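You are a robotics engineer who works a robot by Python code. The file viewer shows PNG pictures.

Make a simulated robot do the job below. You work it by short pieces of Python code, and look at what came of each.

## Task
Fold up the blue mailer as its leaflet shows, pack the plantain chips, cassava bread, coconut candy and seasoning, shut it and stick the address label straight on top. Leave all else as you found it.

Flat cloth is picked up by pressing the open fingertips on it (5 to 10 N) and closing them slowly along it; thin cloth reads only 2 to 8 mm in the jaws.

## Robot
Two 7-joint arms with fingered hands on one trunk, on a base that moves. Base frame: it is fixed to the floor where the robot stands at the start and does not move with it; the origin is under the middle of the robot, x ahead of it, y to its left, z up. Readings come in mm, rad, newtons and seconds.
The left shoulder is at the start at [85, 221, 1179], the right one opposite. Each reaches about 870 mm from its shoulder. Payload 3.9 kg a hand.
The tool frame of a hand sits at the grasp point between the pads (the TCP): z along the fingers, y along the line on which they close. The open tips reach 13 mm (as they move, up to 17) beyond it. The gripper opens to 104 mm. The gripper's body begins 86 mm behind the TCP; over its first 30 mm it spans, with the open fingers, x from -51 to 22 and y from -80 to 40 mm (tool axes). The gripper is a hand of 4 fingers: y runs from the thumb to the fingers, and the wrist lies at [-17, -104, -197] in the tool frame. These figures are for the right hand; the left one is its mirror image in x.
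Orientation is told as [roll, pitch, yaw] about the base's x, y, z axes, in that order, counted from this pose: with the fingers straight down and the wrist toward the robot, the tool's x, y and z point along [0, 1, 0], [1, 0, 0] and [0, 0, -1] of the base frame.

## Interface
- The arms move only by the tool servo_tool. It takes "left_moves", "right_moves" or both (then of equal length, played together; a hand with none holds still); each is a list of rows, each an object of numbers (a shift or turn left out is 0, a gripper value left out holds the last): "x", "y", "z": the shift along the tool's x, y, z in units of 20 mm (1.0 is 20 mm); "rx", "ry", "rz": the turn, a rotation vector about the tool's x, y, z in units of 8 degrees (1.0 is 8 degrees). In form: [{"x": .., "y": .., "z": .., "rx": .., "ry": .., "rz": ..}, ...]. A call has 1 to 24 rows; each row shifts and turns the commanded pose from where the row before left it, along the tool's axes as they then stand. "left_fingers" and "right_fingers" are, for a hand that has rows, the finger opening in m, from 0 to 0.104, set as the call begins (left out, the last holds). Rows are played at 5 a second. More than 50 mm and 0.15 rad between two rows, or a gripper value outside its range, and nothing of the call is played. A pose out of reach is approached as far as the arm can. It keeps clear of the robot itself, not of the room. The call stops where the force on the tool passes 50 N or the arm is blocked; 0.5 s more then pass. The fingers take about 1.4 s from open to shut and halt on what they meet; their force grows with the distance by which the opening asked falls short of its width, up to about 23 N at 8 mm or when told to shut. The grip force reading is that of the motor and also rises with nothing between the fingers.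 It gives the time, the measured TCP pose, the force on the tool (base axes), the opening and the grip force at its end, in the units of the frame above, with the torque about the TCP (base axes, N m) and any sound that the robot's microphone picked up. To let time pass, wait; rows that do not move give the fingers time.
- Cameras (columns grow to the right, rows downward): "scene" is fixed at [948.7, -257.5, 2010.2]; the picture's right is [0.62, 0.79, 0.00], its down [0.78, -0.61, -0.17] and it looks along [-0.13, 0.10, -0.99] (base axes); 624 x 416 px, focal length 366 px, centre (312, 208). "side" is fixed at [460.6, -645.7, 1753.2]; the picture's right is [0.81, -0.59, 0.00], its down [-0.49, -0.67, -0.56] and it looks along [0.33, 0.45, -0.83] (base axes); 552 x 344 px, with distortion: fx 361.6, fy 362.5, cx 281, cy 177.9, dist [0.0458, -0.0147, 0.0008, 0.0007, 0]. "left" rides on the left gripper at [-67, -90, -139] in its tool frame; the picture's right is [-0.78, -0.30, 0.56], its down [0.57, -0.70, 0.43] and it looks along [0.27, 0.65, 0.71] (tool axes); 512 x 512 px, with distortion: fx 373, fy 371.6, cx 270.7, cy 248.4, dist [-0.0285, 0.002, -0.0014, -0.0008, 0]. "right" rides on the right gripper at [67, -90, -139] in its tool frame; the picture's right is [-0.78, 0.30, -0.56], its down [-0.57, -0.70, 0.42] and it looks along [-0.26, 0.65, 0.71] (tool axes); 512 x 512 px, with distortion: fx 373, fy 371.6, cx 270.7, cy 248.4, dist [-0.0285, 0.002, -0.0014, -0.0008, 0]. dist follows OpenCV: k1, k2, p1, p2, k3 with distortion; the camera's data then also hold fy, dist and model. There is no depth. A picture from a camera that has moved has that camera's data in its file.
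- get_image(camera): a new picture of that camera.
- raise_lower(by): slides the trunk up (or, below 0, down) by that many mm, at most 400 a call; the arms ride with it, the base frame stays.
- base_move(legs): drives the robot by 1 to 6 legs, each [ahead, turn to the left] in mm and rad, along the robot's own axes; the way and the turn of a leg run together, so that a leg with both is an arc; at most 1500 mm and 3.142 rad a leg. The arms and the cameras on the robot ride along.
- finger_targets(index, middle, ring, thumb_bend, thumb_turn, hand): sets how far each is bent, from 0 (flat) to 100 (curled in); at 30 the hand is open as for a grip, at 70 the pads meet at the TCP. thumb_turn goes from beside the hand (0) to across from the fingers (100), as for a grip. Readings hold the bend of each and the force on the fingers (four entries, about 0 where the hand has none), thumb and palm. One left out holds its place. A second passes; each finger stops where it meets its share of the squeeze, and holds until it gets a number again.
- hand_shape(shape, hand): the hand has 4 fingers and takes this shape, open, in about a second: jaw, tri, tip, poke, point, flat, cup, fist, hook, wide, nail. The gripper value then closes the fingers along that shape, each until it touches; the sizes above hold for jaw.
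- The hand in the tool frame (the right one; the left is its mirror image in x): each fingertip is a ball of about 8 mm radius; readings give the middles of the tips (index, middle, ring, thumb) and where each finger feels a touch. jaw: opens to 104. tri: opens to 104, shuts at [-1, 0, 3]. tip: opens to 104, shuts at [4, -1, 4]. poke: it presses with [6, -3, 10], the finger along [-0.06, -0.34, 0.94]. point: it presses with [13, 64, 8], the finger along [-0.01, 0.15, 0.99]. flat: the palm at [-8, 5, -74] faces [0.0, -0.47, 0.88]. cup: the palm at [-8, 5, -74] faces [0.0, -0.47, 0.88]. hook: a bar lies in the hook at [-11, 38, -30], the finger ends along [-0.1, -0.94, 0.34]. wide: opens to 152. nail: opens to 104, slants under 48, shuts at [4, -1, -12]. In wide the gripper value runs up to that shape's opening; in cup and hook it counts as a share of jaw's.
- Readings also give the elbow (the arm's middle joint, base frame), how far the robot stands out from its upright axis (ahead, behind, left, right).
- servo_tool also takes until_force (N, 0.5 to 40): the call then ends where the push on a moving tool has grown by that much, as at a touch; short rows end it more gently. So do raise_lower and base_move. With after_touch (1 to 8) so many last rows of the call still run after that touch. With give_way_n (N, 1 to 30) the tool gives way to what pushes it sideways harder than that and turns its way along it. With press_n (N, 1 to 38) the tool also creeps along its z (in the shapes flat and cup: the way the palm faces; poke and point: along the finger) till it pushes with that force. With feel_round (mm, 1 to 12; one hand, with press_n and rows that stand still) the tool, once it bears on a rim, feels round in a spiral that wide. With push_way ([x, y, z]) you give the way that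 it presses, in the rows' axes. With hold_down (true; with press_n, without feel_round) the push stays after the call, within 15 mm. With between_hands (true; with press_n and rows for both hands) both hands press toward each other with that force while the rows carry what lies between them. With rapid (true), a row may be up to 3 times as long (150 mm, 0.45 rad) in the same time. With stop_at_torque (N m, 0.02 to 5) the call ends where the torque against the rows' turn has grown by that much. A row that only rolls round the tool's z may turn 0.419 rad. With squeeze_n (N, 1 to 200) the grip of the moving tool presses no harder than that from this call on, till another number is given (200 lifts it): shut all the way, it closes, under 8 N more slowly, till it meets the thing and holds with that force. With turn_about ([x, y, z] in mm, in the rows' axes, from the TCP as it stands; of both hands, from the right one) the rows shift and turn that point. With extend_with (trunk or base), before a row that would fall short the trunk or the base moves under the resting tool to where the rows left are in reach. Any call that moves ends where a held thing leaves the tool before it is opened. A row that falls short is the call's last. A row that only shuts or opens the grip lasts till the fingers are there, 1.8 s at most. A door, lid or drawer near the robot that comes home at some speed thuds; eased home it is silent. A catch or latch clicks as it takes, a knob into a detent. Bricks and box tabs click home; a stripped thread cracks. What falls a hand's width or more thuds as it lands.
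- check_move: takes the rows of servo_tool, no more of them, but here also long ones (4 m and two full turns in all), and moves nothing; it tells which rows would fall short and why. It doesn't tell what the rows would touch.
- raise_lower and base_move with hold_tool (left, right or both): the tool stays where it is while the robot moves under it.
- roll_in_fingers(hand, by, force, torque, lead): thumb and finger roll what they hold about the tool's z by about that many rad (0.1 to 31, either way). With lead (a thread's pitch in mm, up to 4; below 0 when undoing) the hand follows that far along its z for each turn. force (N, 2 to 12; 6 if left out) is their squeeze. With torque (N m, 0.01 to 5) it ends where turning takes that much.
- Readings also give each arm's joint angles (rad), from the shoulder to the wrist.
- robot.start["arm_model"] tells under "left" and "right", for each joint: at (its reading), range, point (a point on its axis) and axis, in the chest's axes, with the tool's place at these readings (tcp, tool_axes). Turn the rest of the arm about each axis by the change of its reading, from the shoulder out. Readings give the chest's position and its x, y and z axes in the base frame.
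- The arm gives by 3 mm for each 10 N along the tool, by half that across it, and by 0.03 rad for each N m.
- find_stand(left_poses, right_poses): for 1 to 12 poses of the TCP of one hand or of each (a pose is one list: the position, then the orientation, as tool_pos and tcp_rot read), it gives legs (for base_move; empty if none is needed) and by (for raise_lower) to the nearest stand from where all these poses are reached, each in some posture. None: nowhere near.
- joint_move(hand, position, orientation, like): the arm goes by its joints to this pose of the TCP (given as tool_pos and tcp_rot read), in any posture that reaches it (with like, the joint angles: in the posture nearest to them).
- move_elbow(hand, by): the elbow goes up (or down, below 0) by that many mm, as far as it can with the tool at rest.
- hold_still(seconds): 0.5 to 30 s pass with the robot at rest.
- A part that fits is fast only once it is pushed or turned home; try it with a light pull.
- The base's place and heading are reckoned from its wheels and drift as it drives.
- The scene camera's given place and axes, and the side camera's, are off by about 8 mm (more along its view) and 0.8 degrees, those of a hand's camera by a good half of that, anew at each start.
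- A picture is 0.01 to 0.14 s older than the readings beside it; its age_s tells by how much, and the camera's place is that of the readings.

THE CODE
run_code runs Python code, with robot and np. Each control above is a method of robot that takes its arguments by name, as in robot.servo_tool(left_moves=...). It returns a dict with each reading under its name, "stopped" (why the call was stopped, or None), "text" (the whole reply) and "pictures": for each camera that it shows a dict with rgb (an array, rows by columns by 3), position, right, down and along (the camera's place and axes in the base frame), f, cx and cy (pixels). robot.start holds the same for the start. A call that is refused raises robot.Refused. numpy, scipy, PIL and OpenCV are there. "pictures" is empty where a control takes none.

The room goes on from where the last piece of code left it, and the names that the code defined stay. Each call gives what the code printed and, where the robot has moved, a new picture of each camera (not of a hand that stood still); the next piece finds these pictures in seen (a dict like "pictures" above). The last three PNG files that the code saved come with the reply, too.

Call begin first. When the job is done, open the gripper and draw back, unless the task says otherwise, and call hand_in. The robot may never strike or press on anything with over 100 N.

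Request:
begin()

```text
The code runs in /workdir/runs/start0.
t: 0.0
left_tool_pos: [572.5, 200.8, 1130.4]
left_tcp_rot: [0.0, 0.001, 0.001]
left_wrist_force: [1.1, 0.6, 0.2]
left_wrist_torque: [0.03, -0.02, 0.0]
left_gripper_width: 103.9
left_grasp_force: 0.1
left_shape: jaw
left_bend: [30.0, 30.0, 30.0, 30.0, 98.0]
left_finger forces: [0.1, 0.0, 0.0, 0.1, 0.0, 0.0]
left_fingertips: [[-11.6, 59.1, 3.1], [10.6, 60.0, 4.2], [35.3, 59.2, 0.4], [-0.2, -60.6, 1.6]]
left_joint angles: [0.827, 0.688, -0.216, 2.073, 0.719, -1.991, 0.721]
left_elbow: [306.2, 369.6, 1057.2]
right_tool_pos: [470.6, -359.1, 1089.7]
right_tcp_rot: [0.0, -0.001, 0.001]
right_wrist_force: [-0.2, -0.2, 0.5]
right_wrist_torque: [0.0, 0.02, 0.02]
right_gripper_width: 103.4
right_grasp_force: 0.2
right_shape: jaw
right_bend: [30.0, 30.0, 30.0, 30.0, 98.0]
right_finger forces: [0.0, 0.0, 0.1, 0.1, 0.0, 0.0]
right_fingertips: [[12.6, 58.6, 2.6], [-10.9, 60.6, 3.9], [-35.0, 59.0, -0.1], [-0.2, -60.2, 0.7]]
right_joint angles: [0.527, 2.449, -0.504, 2.391, 1.878, -0.586, 0.639]
right_elbow: [27.8, -420.2, 1382.0]
trunk travel left (down, up): [-625.0, 315.0]
robot x, y, heading: [0.1, 1.5, 0.002]
stands out: [649.0, 235.0, 444.0, 497.0]
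chest position: [1.2, -1.2, 1172.3]
chest axes: [[1.0, 0.0, -0.0002], [0.0, 1.0, 0.0], [0.0002, 0.0, 1.0]]
at 0 s; pictures: scene, right, left, side
```

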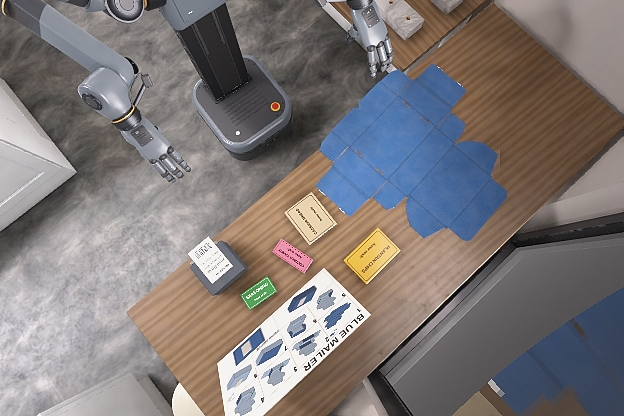

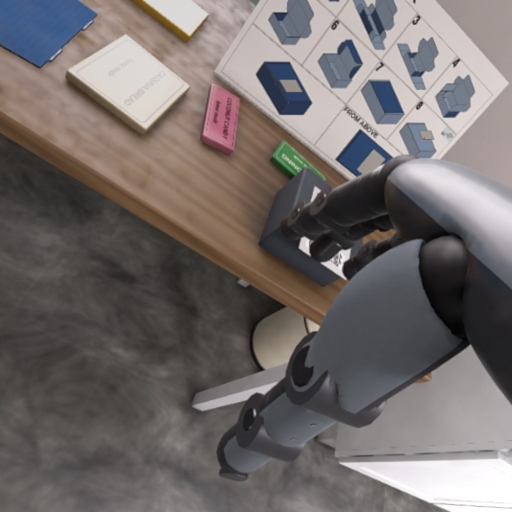

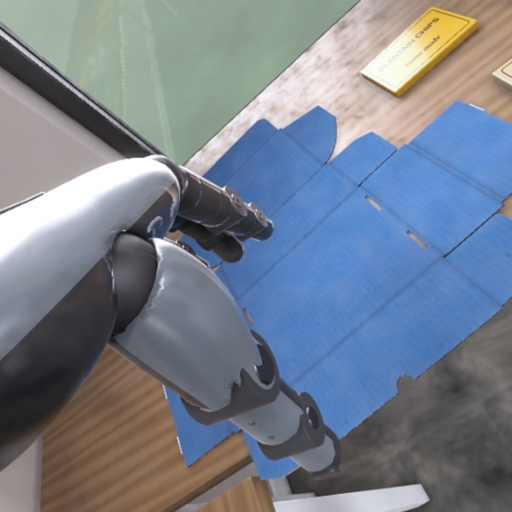

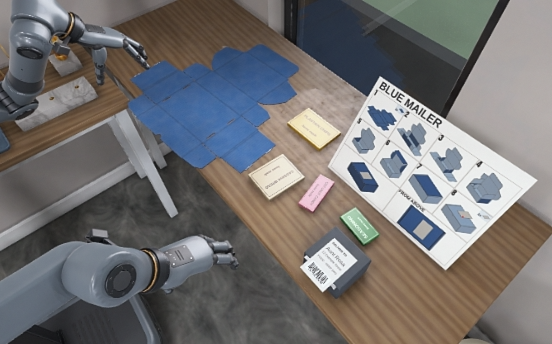

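```python
import numpy as np, cv2, json
from PIL import Image
print(robot.start.keys())
for k,v in robot.start.items():
    if k not in('pictures','text'): print(k, v)
P=robot.start['pictures']
for c,p in P.items():
    print(c,{k:(v if k!='rgb' else v.shape) for k,v in p.items()})
def save(img,name,s=1,crop=None):
    a=img if isinstance(img,np.ndarray) else img['rgb']
    if crop: a=a[crop[1]:crop[3],crop[0]:crop[2]]
    a=cv2.resize(np.ascontiguousarray(a),None,fx=s,fy=s,interpolation=cv2.INTER_CUBIC)
    Image.fromarray(a).save(name)
save(P['scene'],'a.png',3,(150,30,550,416))
save(P['side'],'b.png',3,(100,20,552,320))
```

```text
dict_keys(['stopped', 'text', 't', 'left_tool_pos', 'left_tcp_rot', 'left_wrist_force', 'left_wrist_torque', 'left_gripper_width', 'left_grasp_force', 'left_shape', 'left_bend', 'left_finger forces', 'left_fingertips', 'left_joint angles', 'left_elbow', 'right_tool_pos', 'right_tcp_rot', 'right_wrist_force', 'right_wrist_torque', 'right_gripper_width', 'right_grasp_force', 'right_shape', 'right_bend', 'right_finger forces', 'right_fingertips', 'right_joint angles', 'right_elbow', 'trunk travel left (down, up)', 'robot x, y, heading', 'stands out', 'chest position', 'chest axes', 'pictures', 'arm_model'])
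stopped None
t 0.0
left_tool_pos [572.5, 200.8, 1130.4]
left_tcp_rot [0.0, 0.001, 0.001]
left_wrist_force [1.1, 0.6, 0.2]
left_wrist_torque [0.03, -0.02, 0.0]
left_gripper_width 103.9
left_grasp_force 0.1
left_shape jaw
left_bend [30.0, 30.0, 30.0, 30.0, 98.0]
left_finger forces [0.1, 0.0, 0.0, 0.1, 0.0, 0.0]
left_fingertips [[-11.6, 59.1, 3.1], [10.6, 60.0, 4.2], [35.3, 59.2, 0.4], [-0.2, -60.6, 1.6]]
left_joint angles [0.827, 0.688, -0.216, 2.073, 0.719, -1.991, 0.721]
left_elbow [306.2, 369.6, 1057.2]
right_tool_pos [470.6, -359.1, 1089.7]
right_tcp_rot [0.0, -0.001, 0.001]
right_wrist_force [-0.2, -0.2, 0.5]
right_wrist_torque [0.0, 0.02, 0.02]
right_gripper_width 103.4
right_grasp_force 0.2
right_shape jaw
right_bend [30.0, 30.0, 30.0, 30.0, 98.0]
right_finger forces [0.0, 0.0, 0.1, 0.1, 0.0, 0.0]
right_fingertips [[12.6, 58.6, 2.6], [-10.9, 60.6, 3.9], [-35.0, 59.0, -0.1], [-0.2, -60.2, 0.7]]
right_joint angles [0.527, 2.449, -0.504, 2.391, 1.878, -0.586, 0.639]
right_elbow [27.8, -420.2, 1382.0]
trunk travel left (down, up) [-625.0, 315.0]
robot x, y, heading [0.1, 1.5, 0.002]
stands out [649.0, 235.0, 444.0, 497.0]
chest position [1.2, -1.2, 1172.3]
chest axes [[1.0, 0.0, -0.0002], [0.0, 1.0, 0.0], [0.0002, 0.0, 1.0]]
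arm_model {'left': {'at': [0.82764, 0.68836, -0.21642, 2.07345, 0.71925, -1.99125, 0.72012], 'range': [[-1.15192, 2.96706], [-0.40143, 2.56563], [-2.56563, 2.56563], [0.03491, 2.51327], [-2.86234, 2.86234], [-2.00713, 2.00713], [-3.00197, 3.00197]], 'point': [[69.8, 153.6, 0.1], [84.9, 221.1, 6.4], [144.1, 268.6, -35.8], [303.5, 367.8, -117.1], [364.7, 310.9, -40.9], [467.4, 217.7, 154.7], [500.5, 217.7, 110.8]], 'axis': [[0.0, -0.9554, -0.2955], [0.6766, -0.2176, 0.7035], [-0.6815, -0.5468, 0.4863], [0.1272, -0.7429, -0.6572], [-0.3033, 0.6017, -0.7389], [-0.5265, -0.7521, -0.3964], [-0.6013, -0.0002, 0.7991]], 'slides': [False, False, False, False, False, False, False], 'tcp': [571.7, 200.9, -41.9], 'tool_axes': [[-0.0007, 1.0, -0.0002], [1.0, 0.0007, -0.0007], [-0.0007, -0.0002, -1.0]]}, 'right': {'at': [0.52761, 2.44835, -0.50353, 2.3911, 1.87867, -0.58661, 0.63914], 'range': [[-1.15192, 2.96706], [-0.40143, 2.56563], [-2.56563, 2.56563], [0.03491, 2.51327], [-2.86234, 2.86234], [-2.00713, 2.00713], [-3.00197, 3.00197]], 'point': [[69.8, -153.5, 0.1], [80.2, -222.2, 2.8], [56.3, -279.5, 63.3], [29.3, -420.0, 209.6], [138.0, -402.3, 184.0], [365.7, -375.2, 113.9], [398.7, -375.2, 70.0]], 'axis': [[0.0, -0.9553, 0.2956], [-0.864, -0.1488, -0.4811], [-0.275, -0.6609, 0.6983], [0.0474, 0.7161, 0.6964], [0.856, 0.3302, -0.3978], [0.4762, -0.803, 0.3583], [0.6016, 0.0004, -0.7988]], 'slides': [False, False, False, False, False, False, False], 'tcp': [470.1, -358.3, -82.7], 'tool_axes': [[0.0004, 1.0, 0.0008], [1.0, -0.0004, -0.0003], [-0.0003, 0.0008, -1.0]]}}
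scene {'position': array([ 948.7, -257.5, 2010.2]), 'right': array([0.6158, 0.7879, 0.    ]), 'down': array([ 0.777 , -0.6073, -0.1657]), 'along': array([-0.1306,  0.1021, -0.9862]), 'f': 365.8, 'cx': 312.0, 'cy': 208.0, 'age_s': 0.047, 'rgb': (416, 624, 3)}
right {'position': array([ 380.2, -289.9, 1230.7]), 'right': array([ 0.2969, -0.7755,  0.5572]), 'down': array([-0.7015, -0.5729, -0.4237]), 'along': array([ 0.6479, -0.2651, -0.7141]), 'f': 373.0, 'cx': 270.7, 'cy': 248.4, 'fy': 371.6, 'dist': array([-0.0285,  0.002 , -0.0014, -0.0008,  0.    ]), 'model': 'radial', 'age_s': 0.041, 'rgb': (512, 512, 3)}
left {'position': array([ 482. ,  134.6, 1269.7]), 'right': array([-0.2961, -0.7758, -0.5572]), 'down': array([-0.7018,  0.5724, -0.4241]), 'along': array([ 0.6479,  0.2656, -0.7139]), 'f': 373.0, 'cx': 270.7, 'cy': 248.4, 'fy': 371.6, 'dist': array([-0.0285,  0.002 , -0.0014, -0.0008,  0.    ]), 'model': 'radial', 'age_s': 0.052, 'rgb': (512, 512, 3)}
side {'position': array([ 460.6, -645.7, 1753.2]), 'right': array([ 0.8072, -0.5903,  0.    ]), 'down': array([-0.4881, -0.6673, -0.5626]), 'along': array([ 0.3321,  0.4541, -0.8268]), 'f': 361.6, 'cx': 281.0, 'cy': 177.9, 'fy': 362.5, 'dist': array([ 0.0458, -0.0147,  0.0008,  0.0007,  0.    ]), 'model': 'radial', 'age_s': 0.041, 'rgb': (344, 552, 3)}
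at 0 s; pictures: a.png, b.png
```

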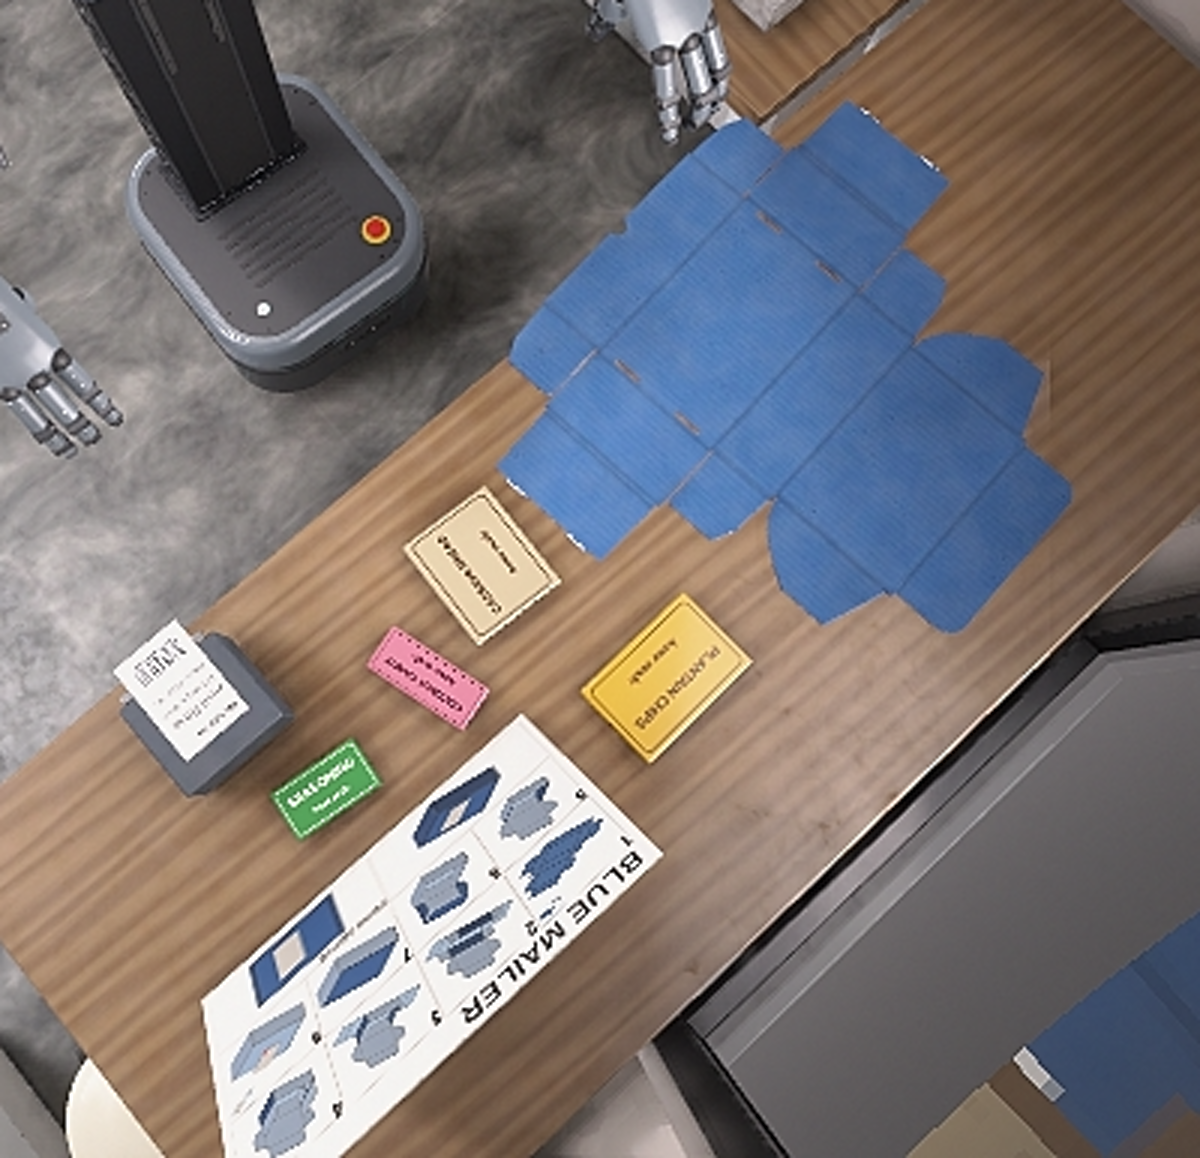

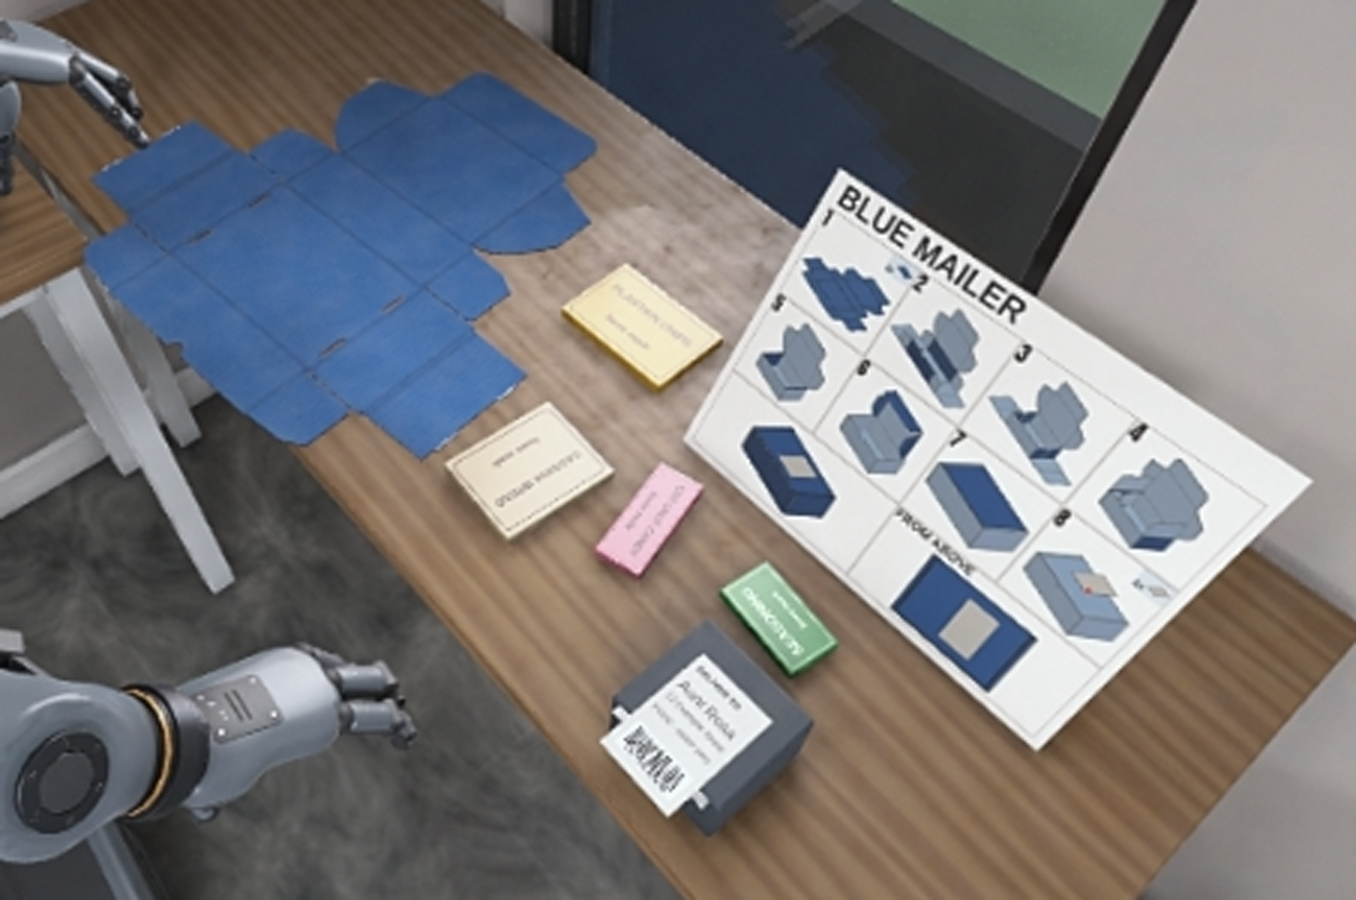

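```python
from scipy.spatial.transform import Rotation as Rot
from scipy.optimize import least_squares
np.set_printoptions(precision=1,suppress=True,linewidth=150)
R0=np.array([[0,1,0],[1,0,0],[0,0,-1.]]).T
def rpy2R(r): return Rot.from_euler('xyz',r).as_matrix()@R0
def R2rpy(R): return Rot.from_matrix(R@R0.T).as_euler('xyz')
def KD(p):
    K=np.array([[p['f'],0,p['cx']],[0,p.get('fy',p['f']),p['cy']],[0,0,1.]])
    return K,np.array(p.get('dist',np.zeros(5)),float)
def CR(p): return np.array([p['right'],p['down'],p['along']],float)
def ray(p,uv):
    K,D=KD(p); n=cv2.undistortPoints(np.array([[uv]],float),K,D)[0,0]
    d=CR(p).T@np.array([n[0],n[1],1]); return np.array(p['position'],float),d/np.linalg.norm(d)
def onz(p,uv,z):
    o,d=ray(p,uv); return o+d*(z-o[2])/d[2]
def onplane(p,uv,p0,n):
    o,d=ray(p,uv); n=np.array(n,float); return o+d*((np.array(p0)-o)@n)/(d@n)
def proj(p,X):
    X=np.atleast_2d(np.array(X,float)); K,D=KD(p)
    c=(X-p['position'])@CR(p).T
    x=c[:,0]/c[:,2]; y=c[:,1]/c[:,2]; r2=x*x+y*y
    k=1+D[0]*r2+D[1]*r2**2+D[4]*r2**3
    xd=x*k+2*D[2]*x*y+D[3]*(r2+2*x*x); yd=y*k+D[2]*(r2+2*y*y)+2*D[3]*x*y
    uv=np.stack([K[0,0]*xd+K[0,2],K[1,1]*yd+K[1,2]],1)
    uv[(c[:,2]<=0)|(r2>3)]=-1e4
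    return uv
def tri(*obs):
    A=np.zeros((3,3));b=np.zeros(3);rs=[]
    for p,uv in obs:
        o,d=ray(p,uv);M=np.eye(3)-np.outer(d,d);A+=M;b+=M@o;rs.append((o,M))
    X=np.linalg.solve(A,b); return X,np.array([np.linalg.norm(M@(X-o)) for o,M in rs])
sc=lambda u,v:(150+(u+.5)/3-.5,30+(v+.5)/3-.5)
sd=lambda u,v:(100+(u+.5)/3-.5,20+(v+.5)/3-.5)
S,D_=P['scene'],P['side']
for n,a,b in [('inner R near',(498,467),(427,458)),('inner R far',(599,558),(526,376)),('inner L near',(848,101),(93,178)),('inner L far',(949,182),(192,121)),
  ('floor nearR',(598,352),(316,376)),('floor farR',(712,451),(427,288)),('floor nearL',(748,195),(172,252)),('floor farL',(861,289),(284,184)),
  ('leaf bl',(521,715),(684,439)),('leaf br',(202,1001),(1038,750)),('leaf tl',(662,854),(840,169)),
  ('chips',(752,662),(625,264)),('chips2',(651,762),(722,340)),('label',(114,669),(671,816)),('label2',(250,708),(703,653))]:
    print(n,*tri((S,sc(*a)),(D_,sd(*b))))
save(P['right'],'a.png',3,(200,0,512,300))
```

```text
inner R near [740.1 -78.4 863.8] [8. 8.]
inner R far [882.2 -53.7 865.5] [10. 10.]
inner L near [643.2 506.7 856.4] [12.7 12.7]
inner L far [787.6 532.1 857.1] [14.3 14.3]
floor nearR [704.8  89.  853.2] [6.6 6.6]
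floor farR [866.5 114.8 864.5] [9.8 9.8]
floor nearL [663.3 339.2 857.4] [10. 10.]
floor farL [824.6 368.7 854.1] [11.2 11.2]
leaf bl [ 959.4 -219.1  874. ] [10.9 10.9]
leaf br [ 985.4 -634.1  879.4] [10.2 10.2]
leaf tl [1106.8 -206.1 1130.5] [10.1 10.1]
chips [1062.     2.1  877.3] [12.5 12.5]
chips2 [1077.1 -143.8  874.3] [11.6 11.6]
label [ 685.4 -507.1  943.6] [5.9 5.9]
label2 [ 794.  -423.6  940.4] [8.9 8.9]
at 0 s; pictures: a.png
```

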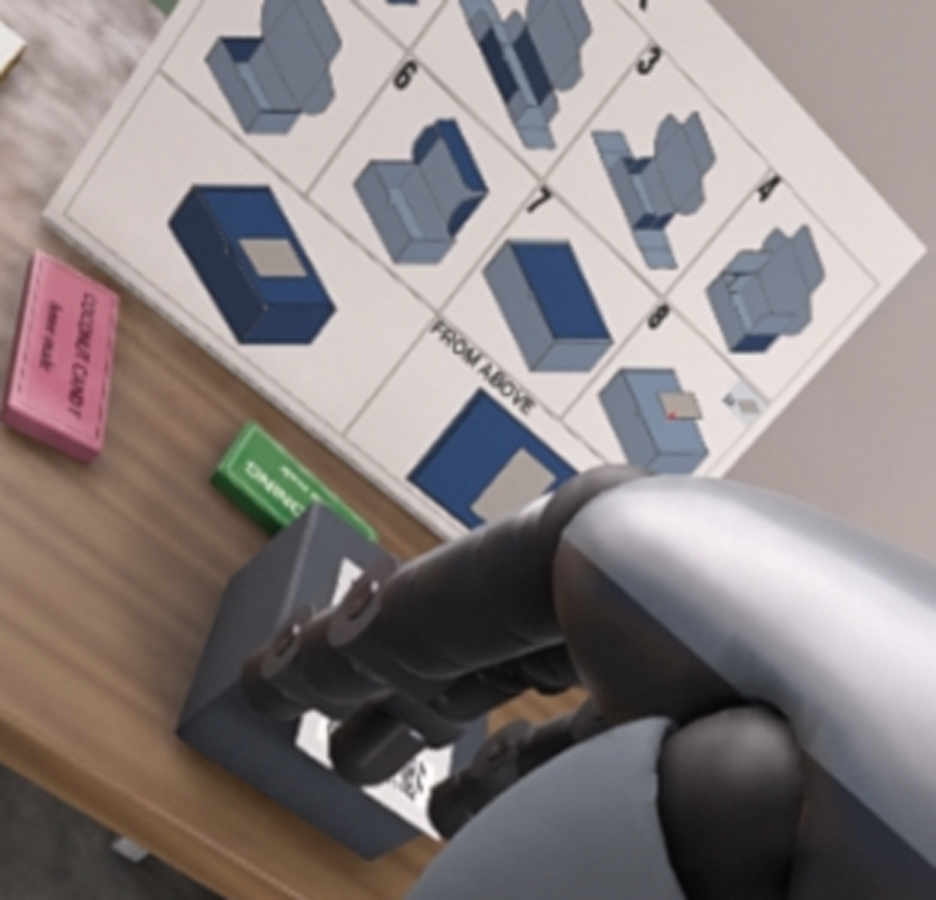

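```python
def ortho(p,z,xr,yr,s=1.0,grid=50,lab=True):
    # picture: up = +x, left = +y
    xs=np.arange(xr[1],xr[0],-1/s); ys=np.arange(yr[1],yr[0],-1/s)
    X,Y=np.meshgrid(xs,ys,indexing='ij')
    uv=proj(p,np.stack([X.ravel(),Y.ravel(),np.full(X.size,z)],1)).astype(np.float32)
    im=cv2.remap(p['rgb'],uv[:,0].reshape(X.shape),uv[:,1].reshape(X.shape),cv2.INTER_CUBIC)
    if grid:
        o=im.copy()
        for x in np.arange(np.ceil(xr[0]/grid)*grid,xr[1],grid):
            r=int(round((xr[1]-x)*s)); cv2.line(o,(0,r),(im.shape[1],r),(255,255,0),1)
        for y in np.arange(np.ceil(yr[0]/grid)*grid,yr[1],grid):
            c=int(round((yr[1]-y)*s)); cv2.line(o,(c,0),(c,im.shape[0]),(255,255,0),1)
        im=cv2.addWeighted(o,.25,im,.75,0)
        for x in np.arange(np.ceil(xr[0]/grid)*grid,xr[1],grid):
            cv2.putText(im,str(int(x)),(2,int((xr[1]-x)*s)+4),0,.4,(255,255,255),1)
        for y in np.arange(np.ceil(yr[0]/grid)*grid,yr[1],grid):
            cv2.putText(im,str(int(y)),(int((yr[1]-y)*s)-12,12),0,.4,(255,255,255),1)
    return im
save(ortho(S,857,(100,1350),(-900,1000),.65,100),'a.png')
save(ortho(S,0,(-400,1000),(-900,1100),.5,100),'b.png')
save(ortho(P['left'],857,(550,1200),(-150,600),1.4,50),'c.png')
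```

```text
at 0 s; pictures: a.png, b.png, c.png
```

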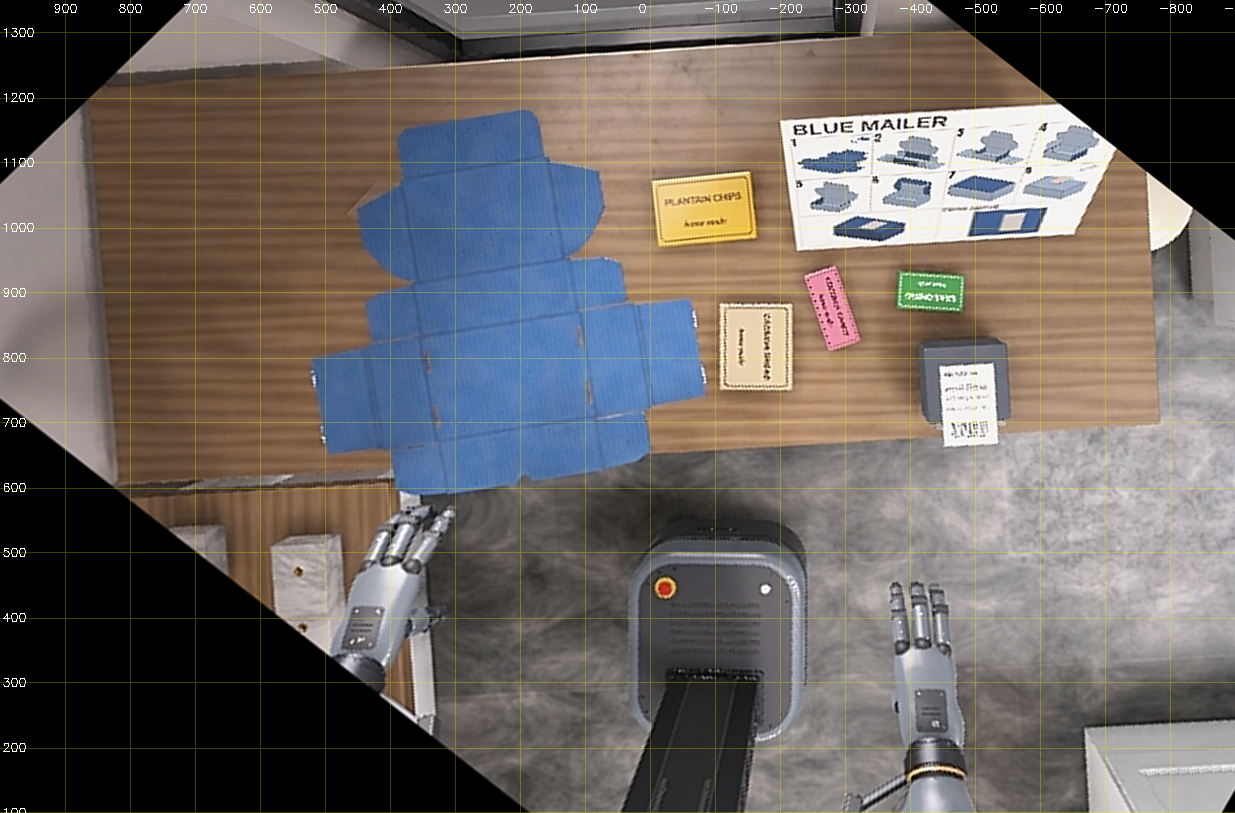

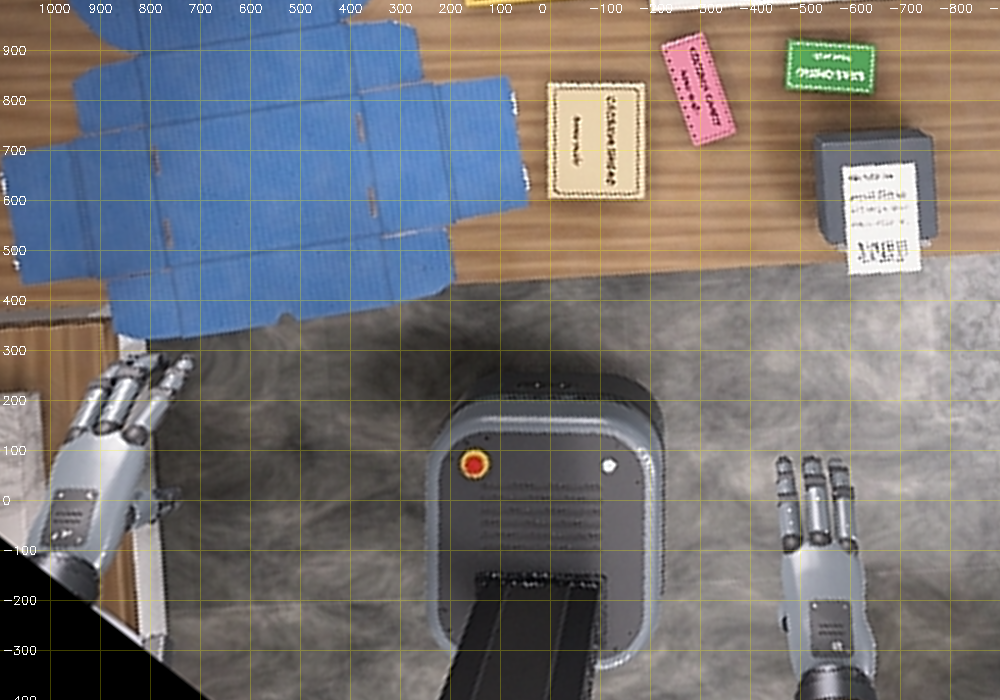

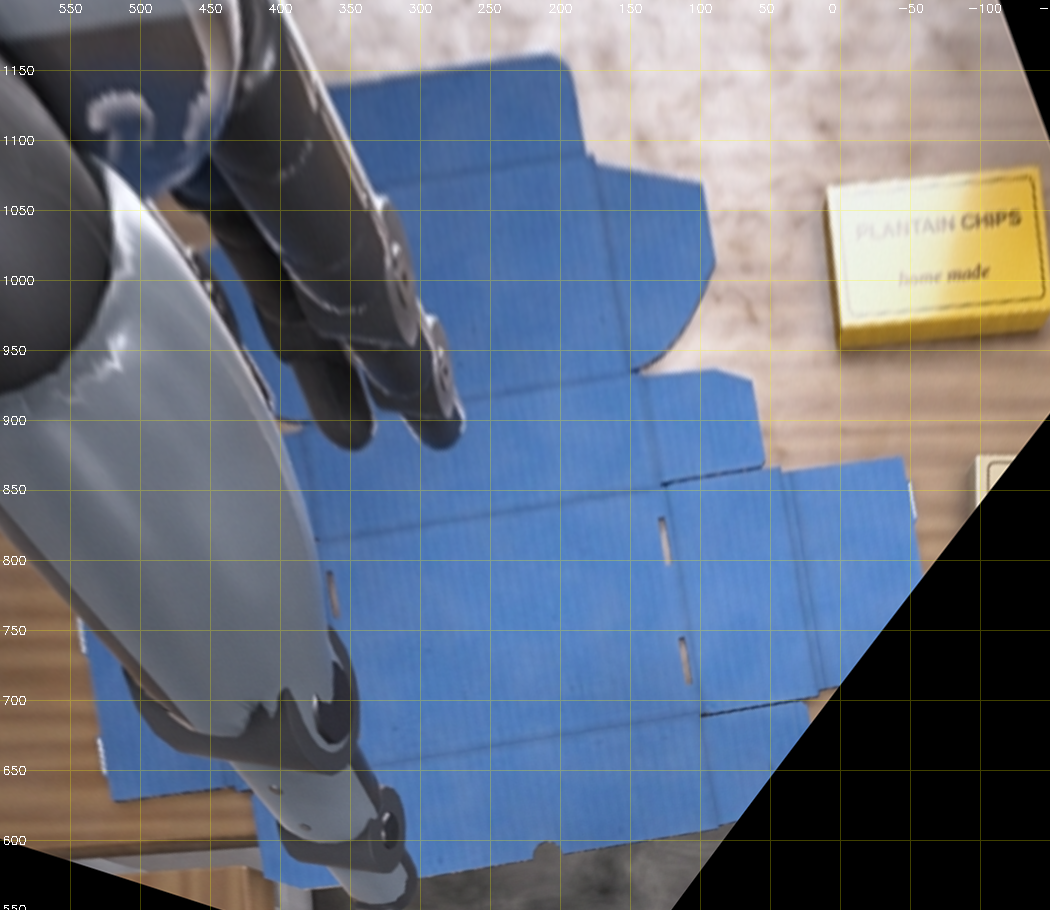

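```python
ST=dict(robot.start); PIC=dict(P)
def upd(r):
    for k,v in r.items():
        if k=='pictures':
            PIC.update(v or {})
        else: ST[k]=v
    return r
def pose(h): return np.array(ST[h+'_tool_pos'],float),rpy2R(ST[h+'_tcp_rot'])
def rel_row(a,b):
    (p,R),(q,Q)=a,b
    d=R.T@(q-p)/20; w=np.degrees(Rot.from_matrix(R.T@Q).as_rotvec())/8
    return dict(x=float(d[0]),y=float(d[1]),z=float(d[2]),rx=float(w[0]),ry=float(w[1]),rz=float(w[2]))
def interp(a,b,t):
    (p,R),(q,Q)=a,b
    return p+(q-p)*t, R@Rot.from_rotvec(Rot.from_matrix(R.T@Q).as_rotvec()*t).as_matrix()
def nsteps(a,b,mm,rad):
    return max(1,int(np.ceil(max(np.linalg.norm(b[0]-a[0])/mm,Rot.from_matrix(a[1].T@b[1]).magnitude()/rad)-1e-6)))
def show(r,hs=('left','right')):
    if r.get('stopped'): print('STOPPED:',r['stopped'])
    for h in hs:
        if h+'_tool_pos' in r:
            print(h[0].upper(),'p',np.array(r[h+'_tool_pos']),'rpy',np.degrees(r[h+'_tcp_rot']).round(1),'F',r[h+'_wrist_force'],'w',r[h+'_gripper_width'],'ff',r[h+'_finger forces'])
    for k in r:
        if 'sound' in k or 'hear' in k: print(k,r[k])
KNOWN=set(robot.start.keys())
def extra(r):
    for k in r:
        if k not in KNOWN: print('  +',k,':',r[k])
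def go(left=None,right=None,mm=30,rad=0.12,verbose=True,lf=None,rf=None,start=None,**kw):
    W={h:(w if isinstance(w,list) else [w]) for h,w in (('left',left),('right',right)) if w is not None}
    cur={h:(start[h] if start and h in start else pose(h)) for h in W}; seq={h:[cur[h]] for h in W}
    n=max(len(w) for w in W.values())
    for i in range(n):
        tg={}
        for h,w in W.items():
            t=w[min(i,len(w)-1)]; tg[h]=(np.array(t[0],float),cur[h][1] if t[1] is None else t[1])
        k=max(nsteps(cur[h],tg[h],mm,rad) for h in W)
        for h in W:
            seq[h]+=[interp(cur[h],tg[h],(j+1)/k) for j in range(k)]; cur[h]=tg[h]
    N=len(next(iter(seq.values())))-1
    nch=int(np.ceil(N/24)); per=int(np.ceil(N/nch))
    for s in range(0,N,per):
        a=dict(kw)
        for h in W: a[h+'_moves']=[rel_row(seq[h][j],seq[h][j+1]) for j in range(s,min(N,s+per))]
        if lf is not None: a['left_fingers']=lf/1000
        if rf is not None: a['right_fingers']=rf/1000
        r=upd(robot.servo_tool(**a))
        if r.get('stopped'): break
    if verbose:
        show(r,list(W)); extra(r)
        for h in W:
            p,R=pose(h); e=p-cur[h][0]; ea=np.degrees(Rot.from_matrix(R.T@cur[h][1]).magnitude())
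            if np.linalg.norm(e)>2.5 or ea>1.5: print('  off',h,e,round(ea,1))
    return r
def RPY(r,p,y): return rpy2R(np.radians([r,p,y]))
def snap(c):
    r=robot.get_image(camera=c); 
    PIC.update(r['pictures']); return r['pictures'][c]
r=go(right=([800,-480,1110],RPY(0,-10,0)))
print(r['text']); print(r['pictures'].keys())
```

```text
R p [ 798.1 -479.2 1107.3] rpy [-0.1 -9.8  0.2] F [0.7, 0.6, -0.2] w 103.5 ff [0.0, 0.0, 0.1, 0.0, 0.0, 0.0]
  + right joints allow a turn about the tool's z of : [1.047, 0.0]
  off right [-1.9  0.8 -2.7] 0.3
t: 3.4
left_tool_pos: [572.7, 200.3, 1130.4]
left_tcp_rot: [0.0, 0.001, 0.001]
left_wrist_force: [-0.2, -1.3, 0.7]
left_wrist_torque: [0.03, 0.02, -0.03]
left_gripper_width: 103.9
left_grasp_force: 0.1
left_shape: jaw
left_bend: [30.0, 30.0, 30.0, 30.0, 98.0]
left_finger forces: [0.1, 0.1, 0.1, 0.1, 0.1, 0.1]
left_fingertips: [[-11.6, 59.1, 3.1], [10.6, 60.0, 4.2], [35.3, 59.2, 0.4], [-0.2, -60.6, 1.6]]
left_joint angles: [0.827, 0.688, -0.216, 2.073, 0.719, -1.99, 0.719]
left_elbow: [306.2, 369.6, 1057.2]
right_tool_pos: [798.1, -479.2, 1107.3]
right_tcp_rot: [-0.002, -0.171, 0.003]
right_wrist_force: [0.7, 0.6, -0.2]
right_wrist_torque: [-0.01, -0.01, 0.02]
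right_gripper_width: 103.5
right_grasp_force: 0.1
right_shape: jaw
right_bend: [30.0, 30.0, 30.0, 30.0, 98.0]
right_finger forces: [0.0, 0.0, 0.1, 0.0, 0.0, 0.0]
right_fingertips: [[12.6, 58.6, 2.6], [-10.9, 60.6, 3.9], [-35.3, 60.2, -0.1], [-0.2, -60.2, 0.7]]
right_joint angles: [1.431, 0.869, -0.754, 0.466, 1.283, -1.021, -0.185]
right_elbow: [346.1, -353.3, 1217.8]
right joints allow a turn about the tool's z of: [1.047, 0.0]
trunk travel left (down, up): [-625.0, 315.0]
robot x, y, heading: [0.1, 1.5, 0.002]
stands out: [872.0, 235.0, 443.0, 535.0]
chest position: [1.2, -1.5, 1172.6]
chest axes: [[1.0, -0.0001, -0.0002], [0.0001, 1.0, 0.0004], [0.0002, -0.0004, 1.0]]
dict_keys([])
at 3 s; pictures: scene, right, side
```

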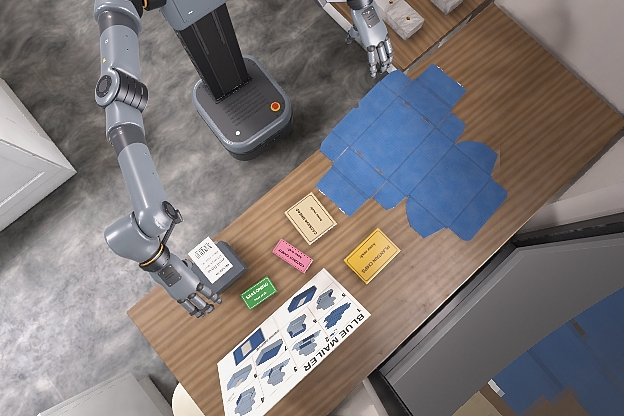

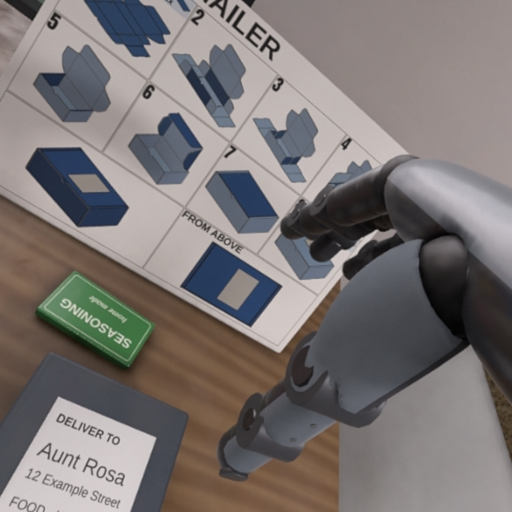

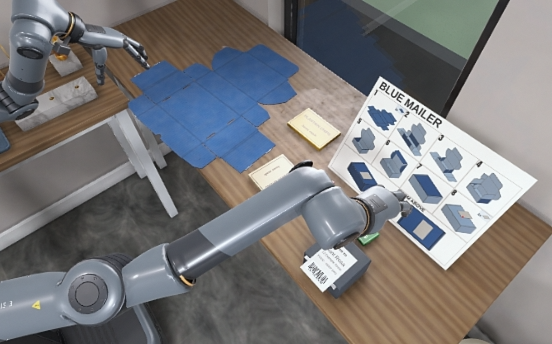

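```python
r=upd(robot.base_move(legs=[[200,0]],hold_tool='right')); show(r); print(ST['robot x, y, heading'],ST['stands out'])
r=go(right=([890,-380,1130],RPY(0,-22,0)))
A1=snap('right'); save(A1,'a.png',2)
```

```text
L p [ 772.3  197.9 1129.7] rpy [-0.1  0.  -0.2] F [0.3, 0.2, 0.8] w 103.9 ff [0.0, 0.1, 0.0, 0.0, 0.0, 0.0]
R p [ 796.9 -482.3 1107.4] rpy [ 0.1 -9.8 -0.1] F [0.6, 1.5, 0.4] w 103.5 ff [0.0, 0.0, 0.0, 0.0, 0.0, 0.0]
[199.6, -2.7, -0.006] [672.0, 235.0, 443.0, 567.0]
R p [ 892.9 -378.6 1129.6] rpy [ -0.1 -21.9  -0.3] F [0.2, 0.1, -0.4] w 103.5 ff [0.1, 0.0, 0.1, 0.0, 0.1, 0.0]
  + right joints allow a turn about the tool's z of : [2.793, -1.745]
  off right [ 2.9  1.4 -0.4] 0.3
at 10 s; pictures: scene, right, left, side, a.png
```

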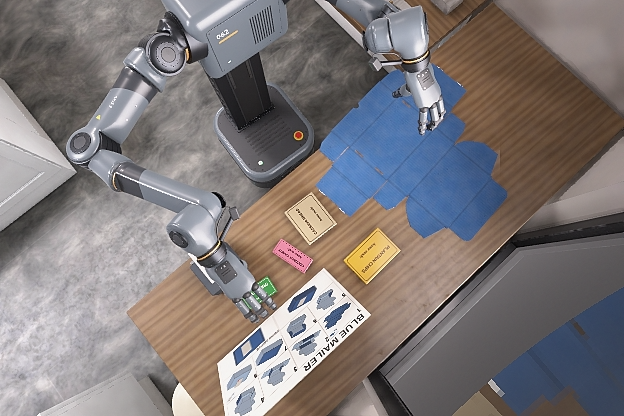

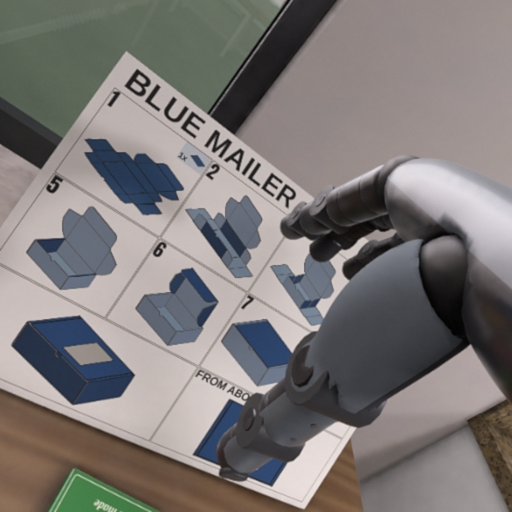

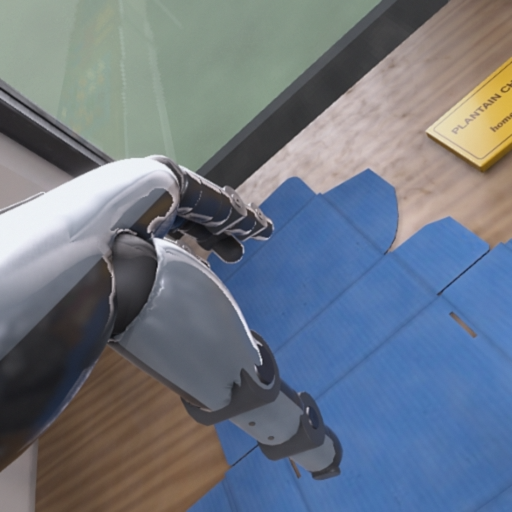

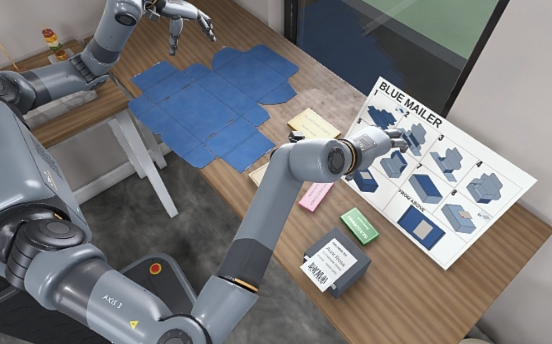

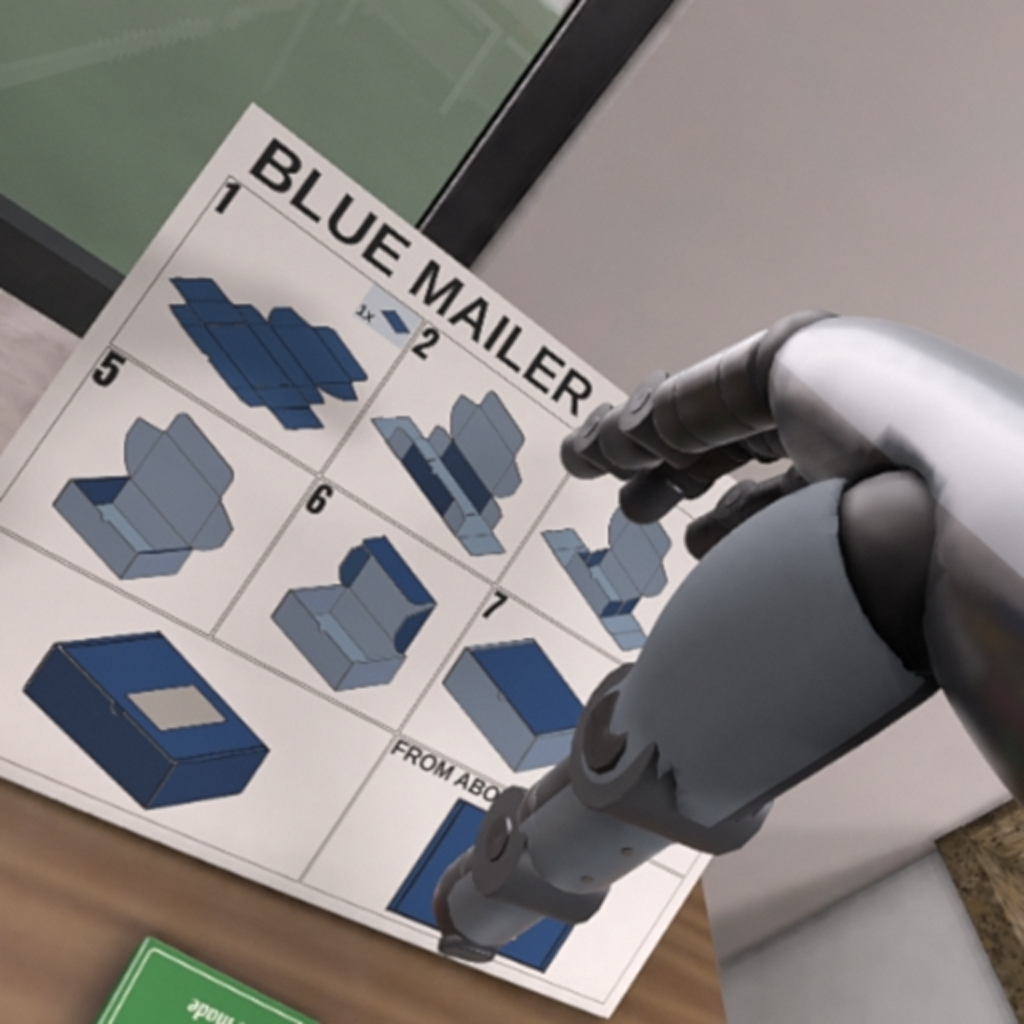

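```python
r=go(right=([910,-590,1130],RPY(0,-22,0)))
A2=snap('right')
bl=np.array([959,-219,870.]);br=np.array([985,-634,870.]);tl=np.array([1106,-206,1128.])
def rect(p,o,u,v,ur,vr,s):
    us=np.arange(ur[0],ur[1],1/s); vs=np.arange(vr[1],vr[0],-1/s)
    V,U=np.meshgrid(vs,us,indexing='ij')
    X=np.array(o)+U.reshape(-1,1)*np.array(u)+V.reshape(-1,1)*np.array(v)
    uv=proj(p,X).astype(np.float32)
    return cv2.remap(p['rgb'],uv[:,0].reshape(U.shape),uv[:,1].reshape(U.shape),cv2.INTER_CUBIC)
un=lambda a:np.array(a,float)/np.linalg.norm(a)
save(rect(A1,bl,un(br-bl),un(tl-bl),(-20,240),(-10,290),4),'a.png')
save(rect(A2,bl,un(br-bl),un(tl-bl),(180,440),(-10,290),4),'b.png')
```

```text
R p [ 908.8 -588.7 1130.1] rpy [  0.  -21.9   0.4] F [-0.6, -0.9, 0.5] w 103.5 ff [0.0, 0.0, 0.1, 0.0, 0.0, 0.1]
  + right joints allow a turn about the tool's z of : [1.92, -0.349]
at 12 s; pictures: scene, right, side, a.png, b.png
```

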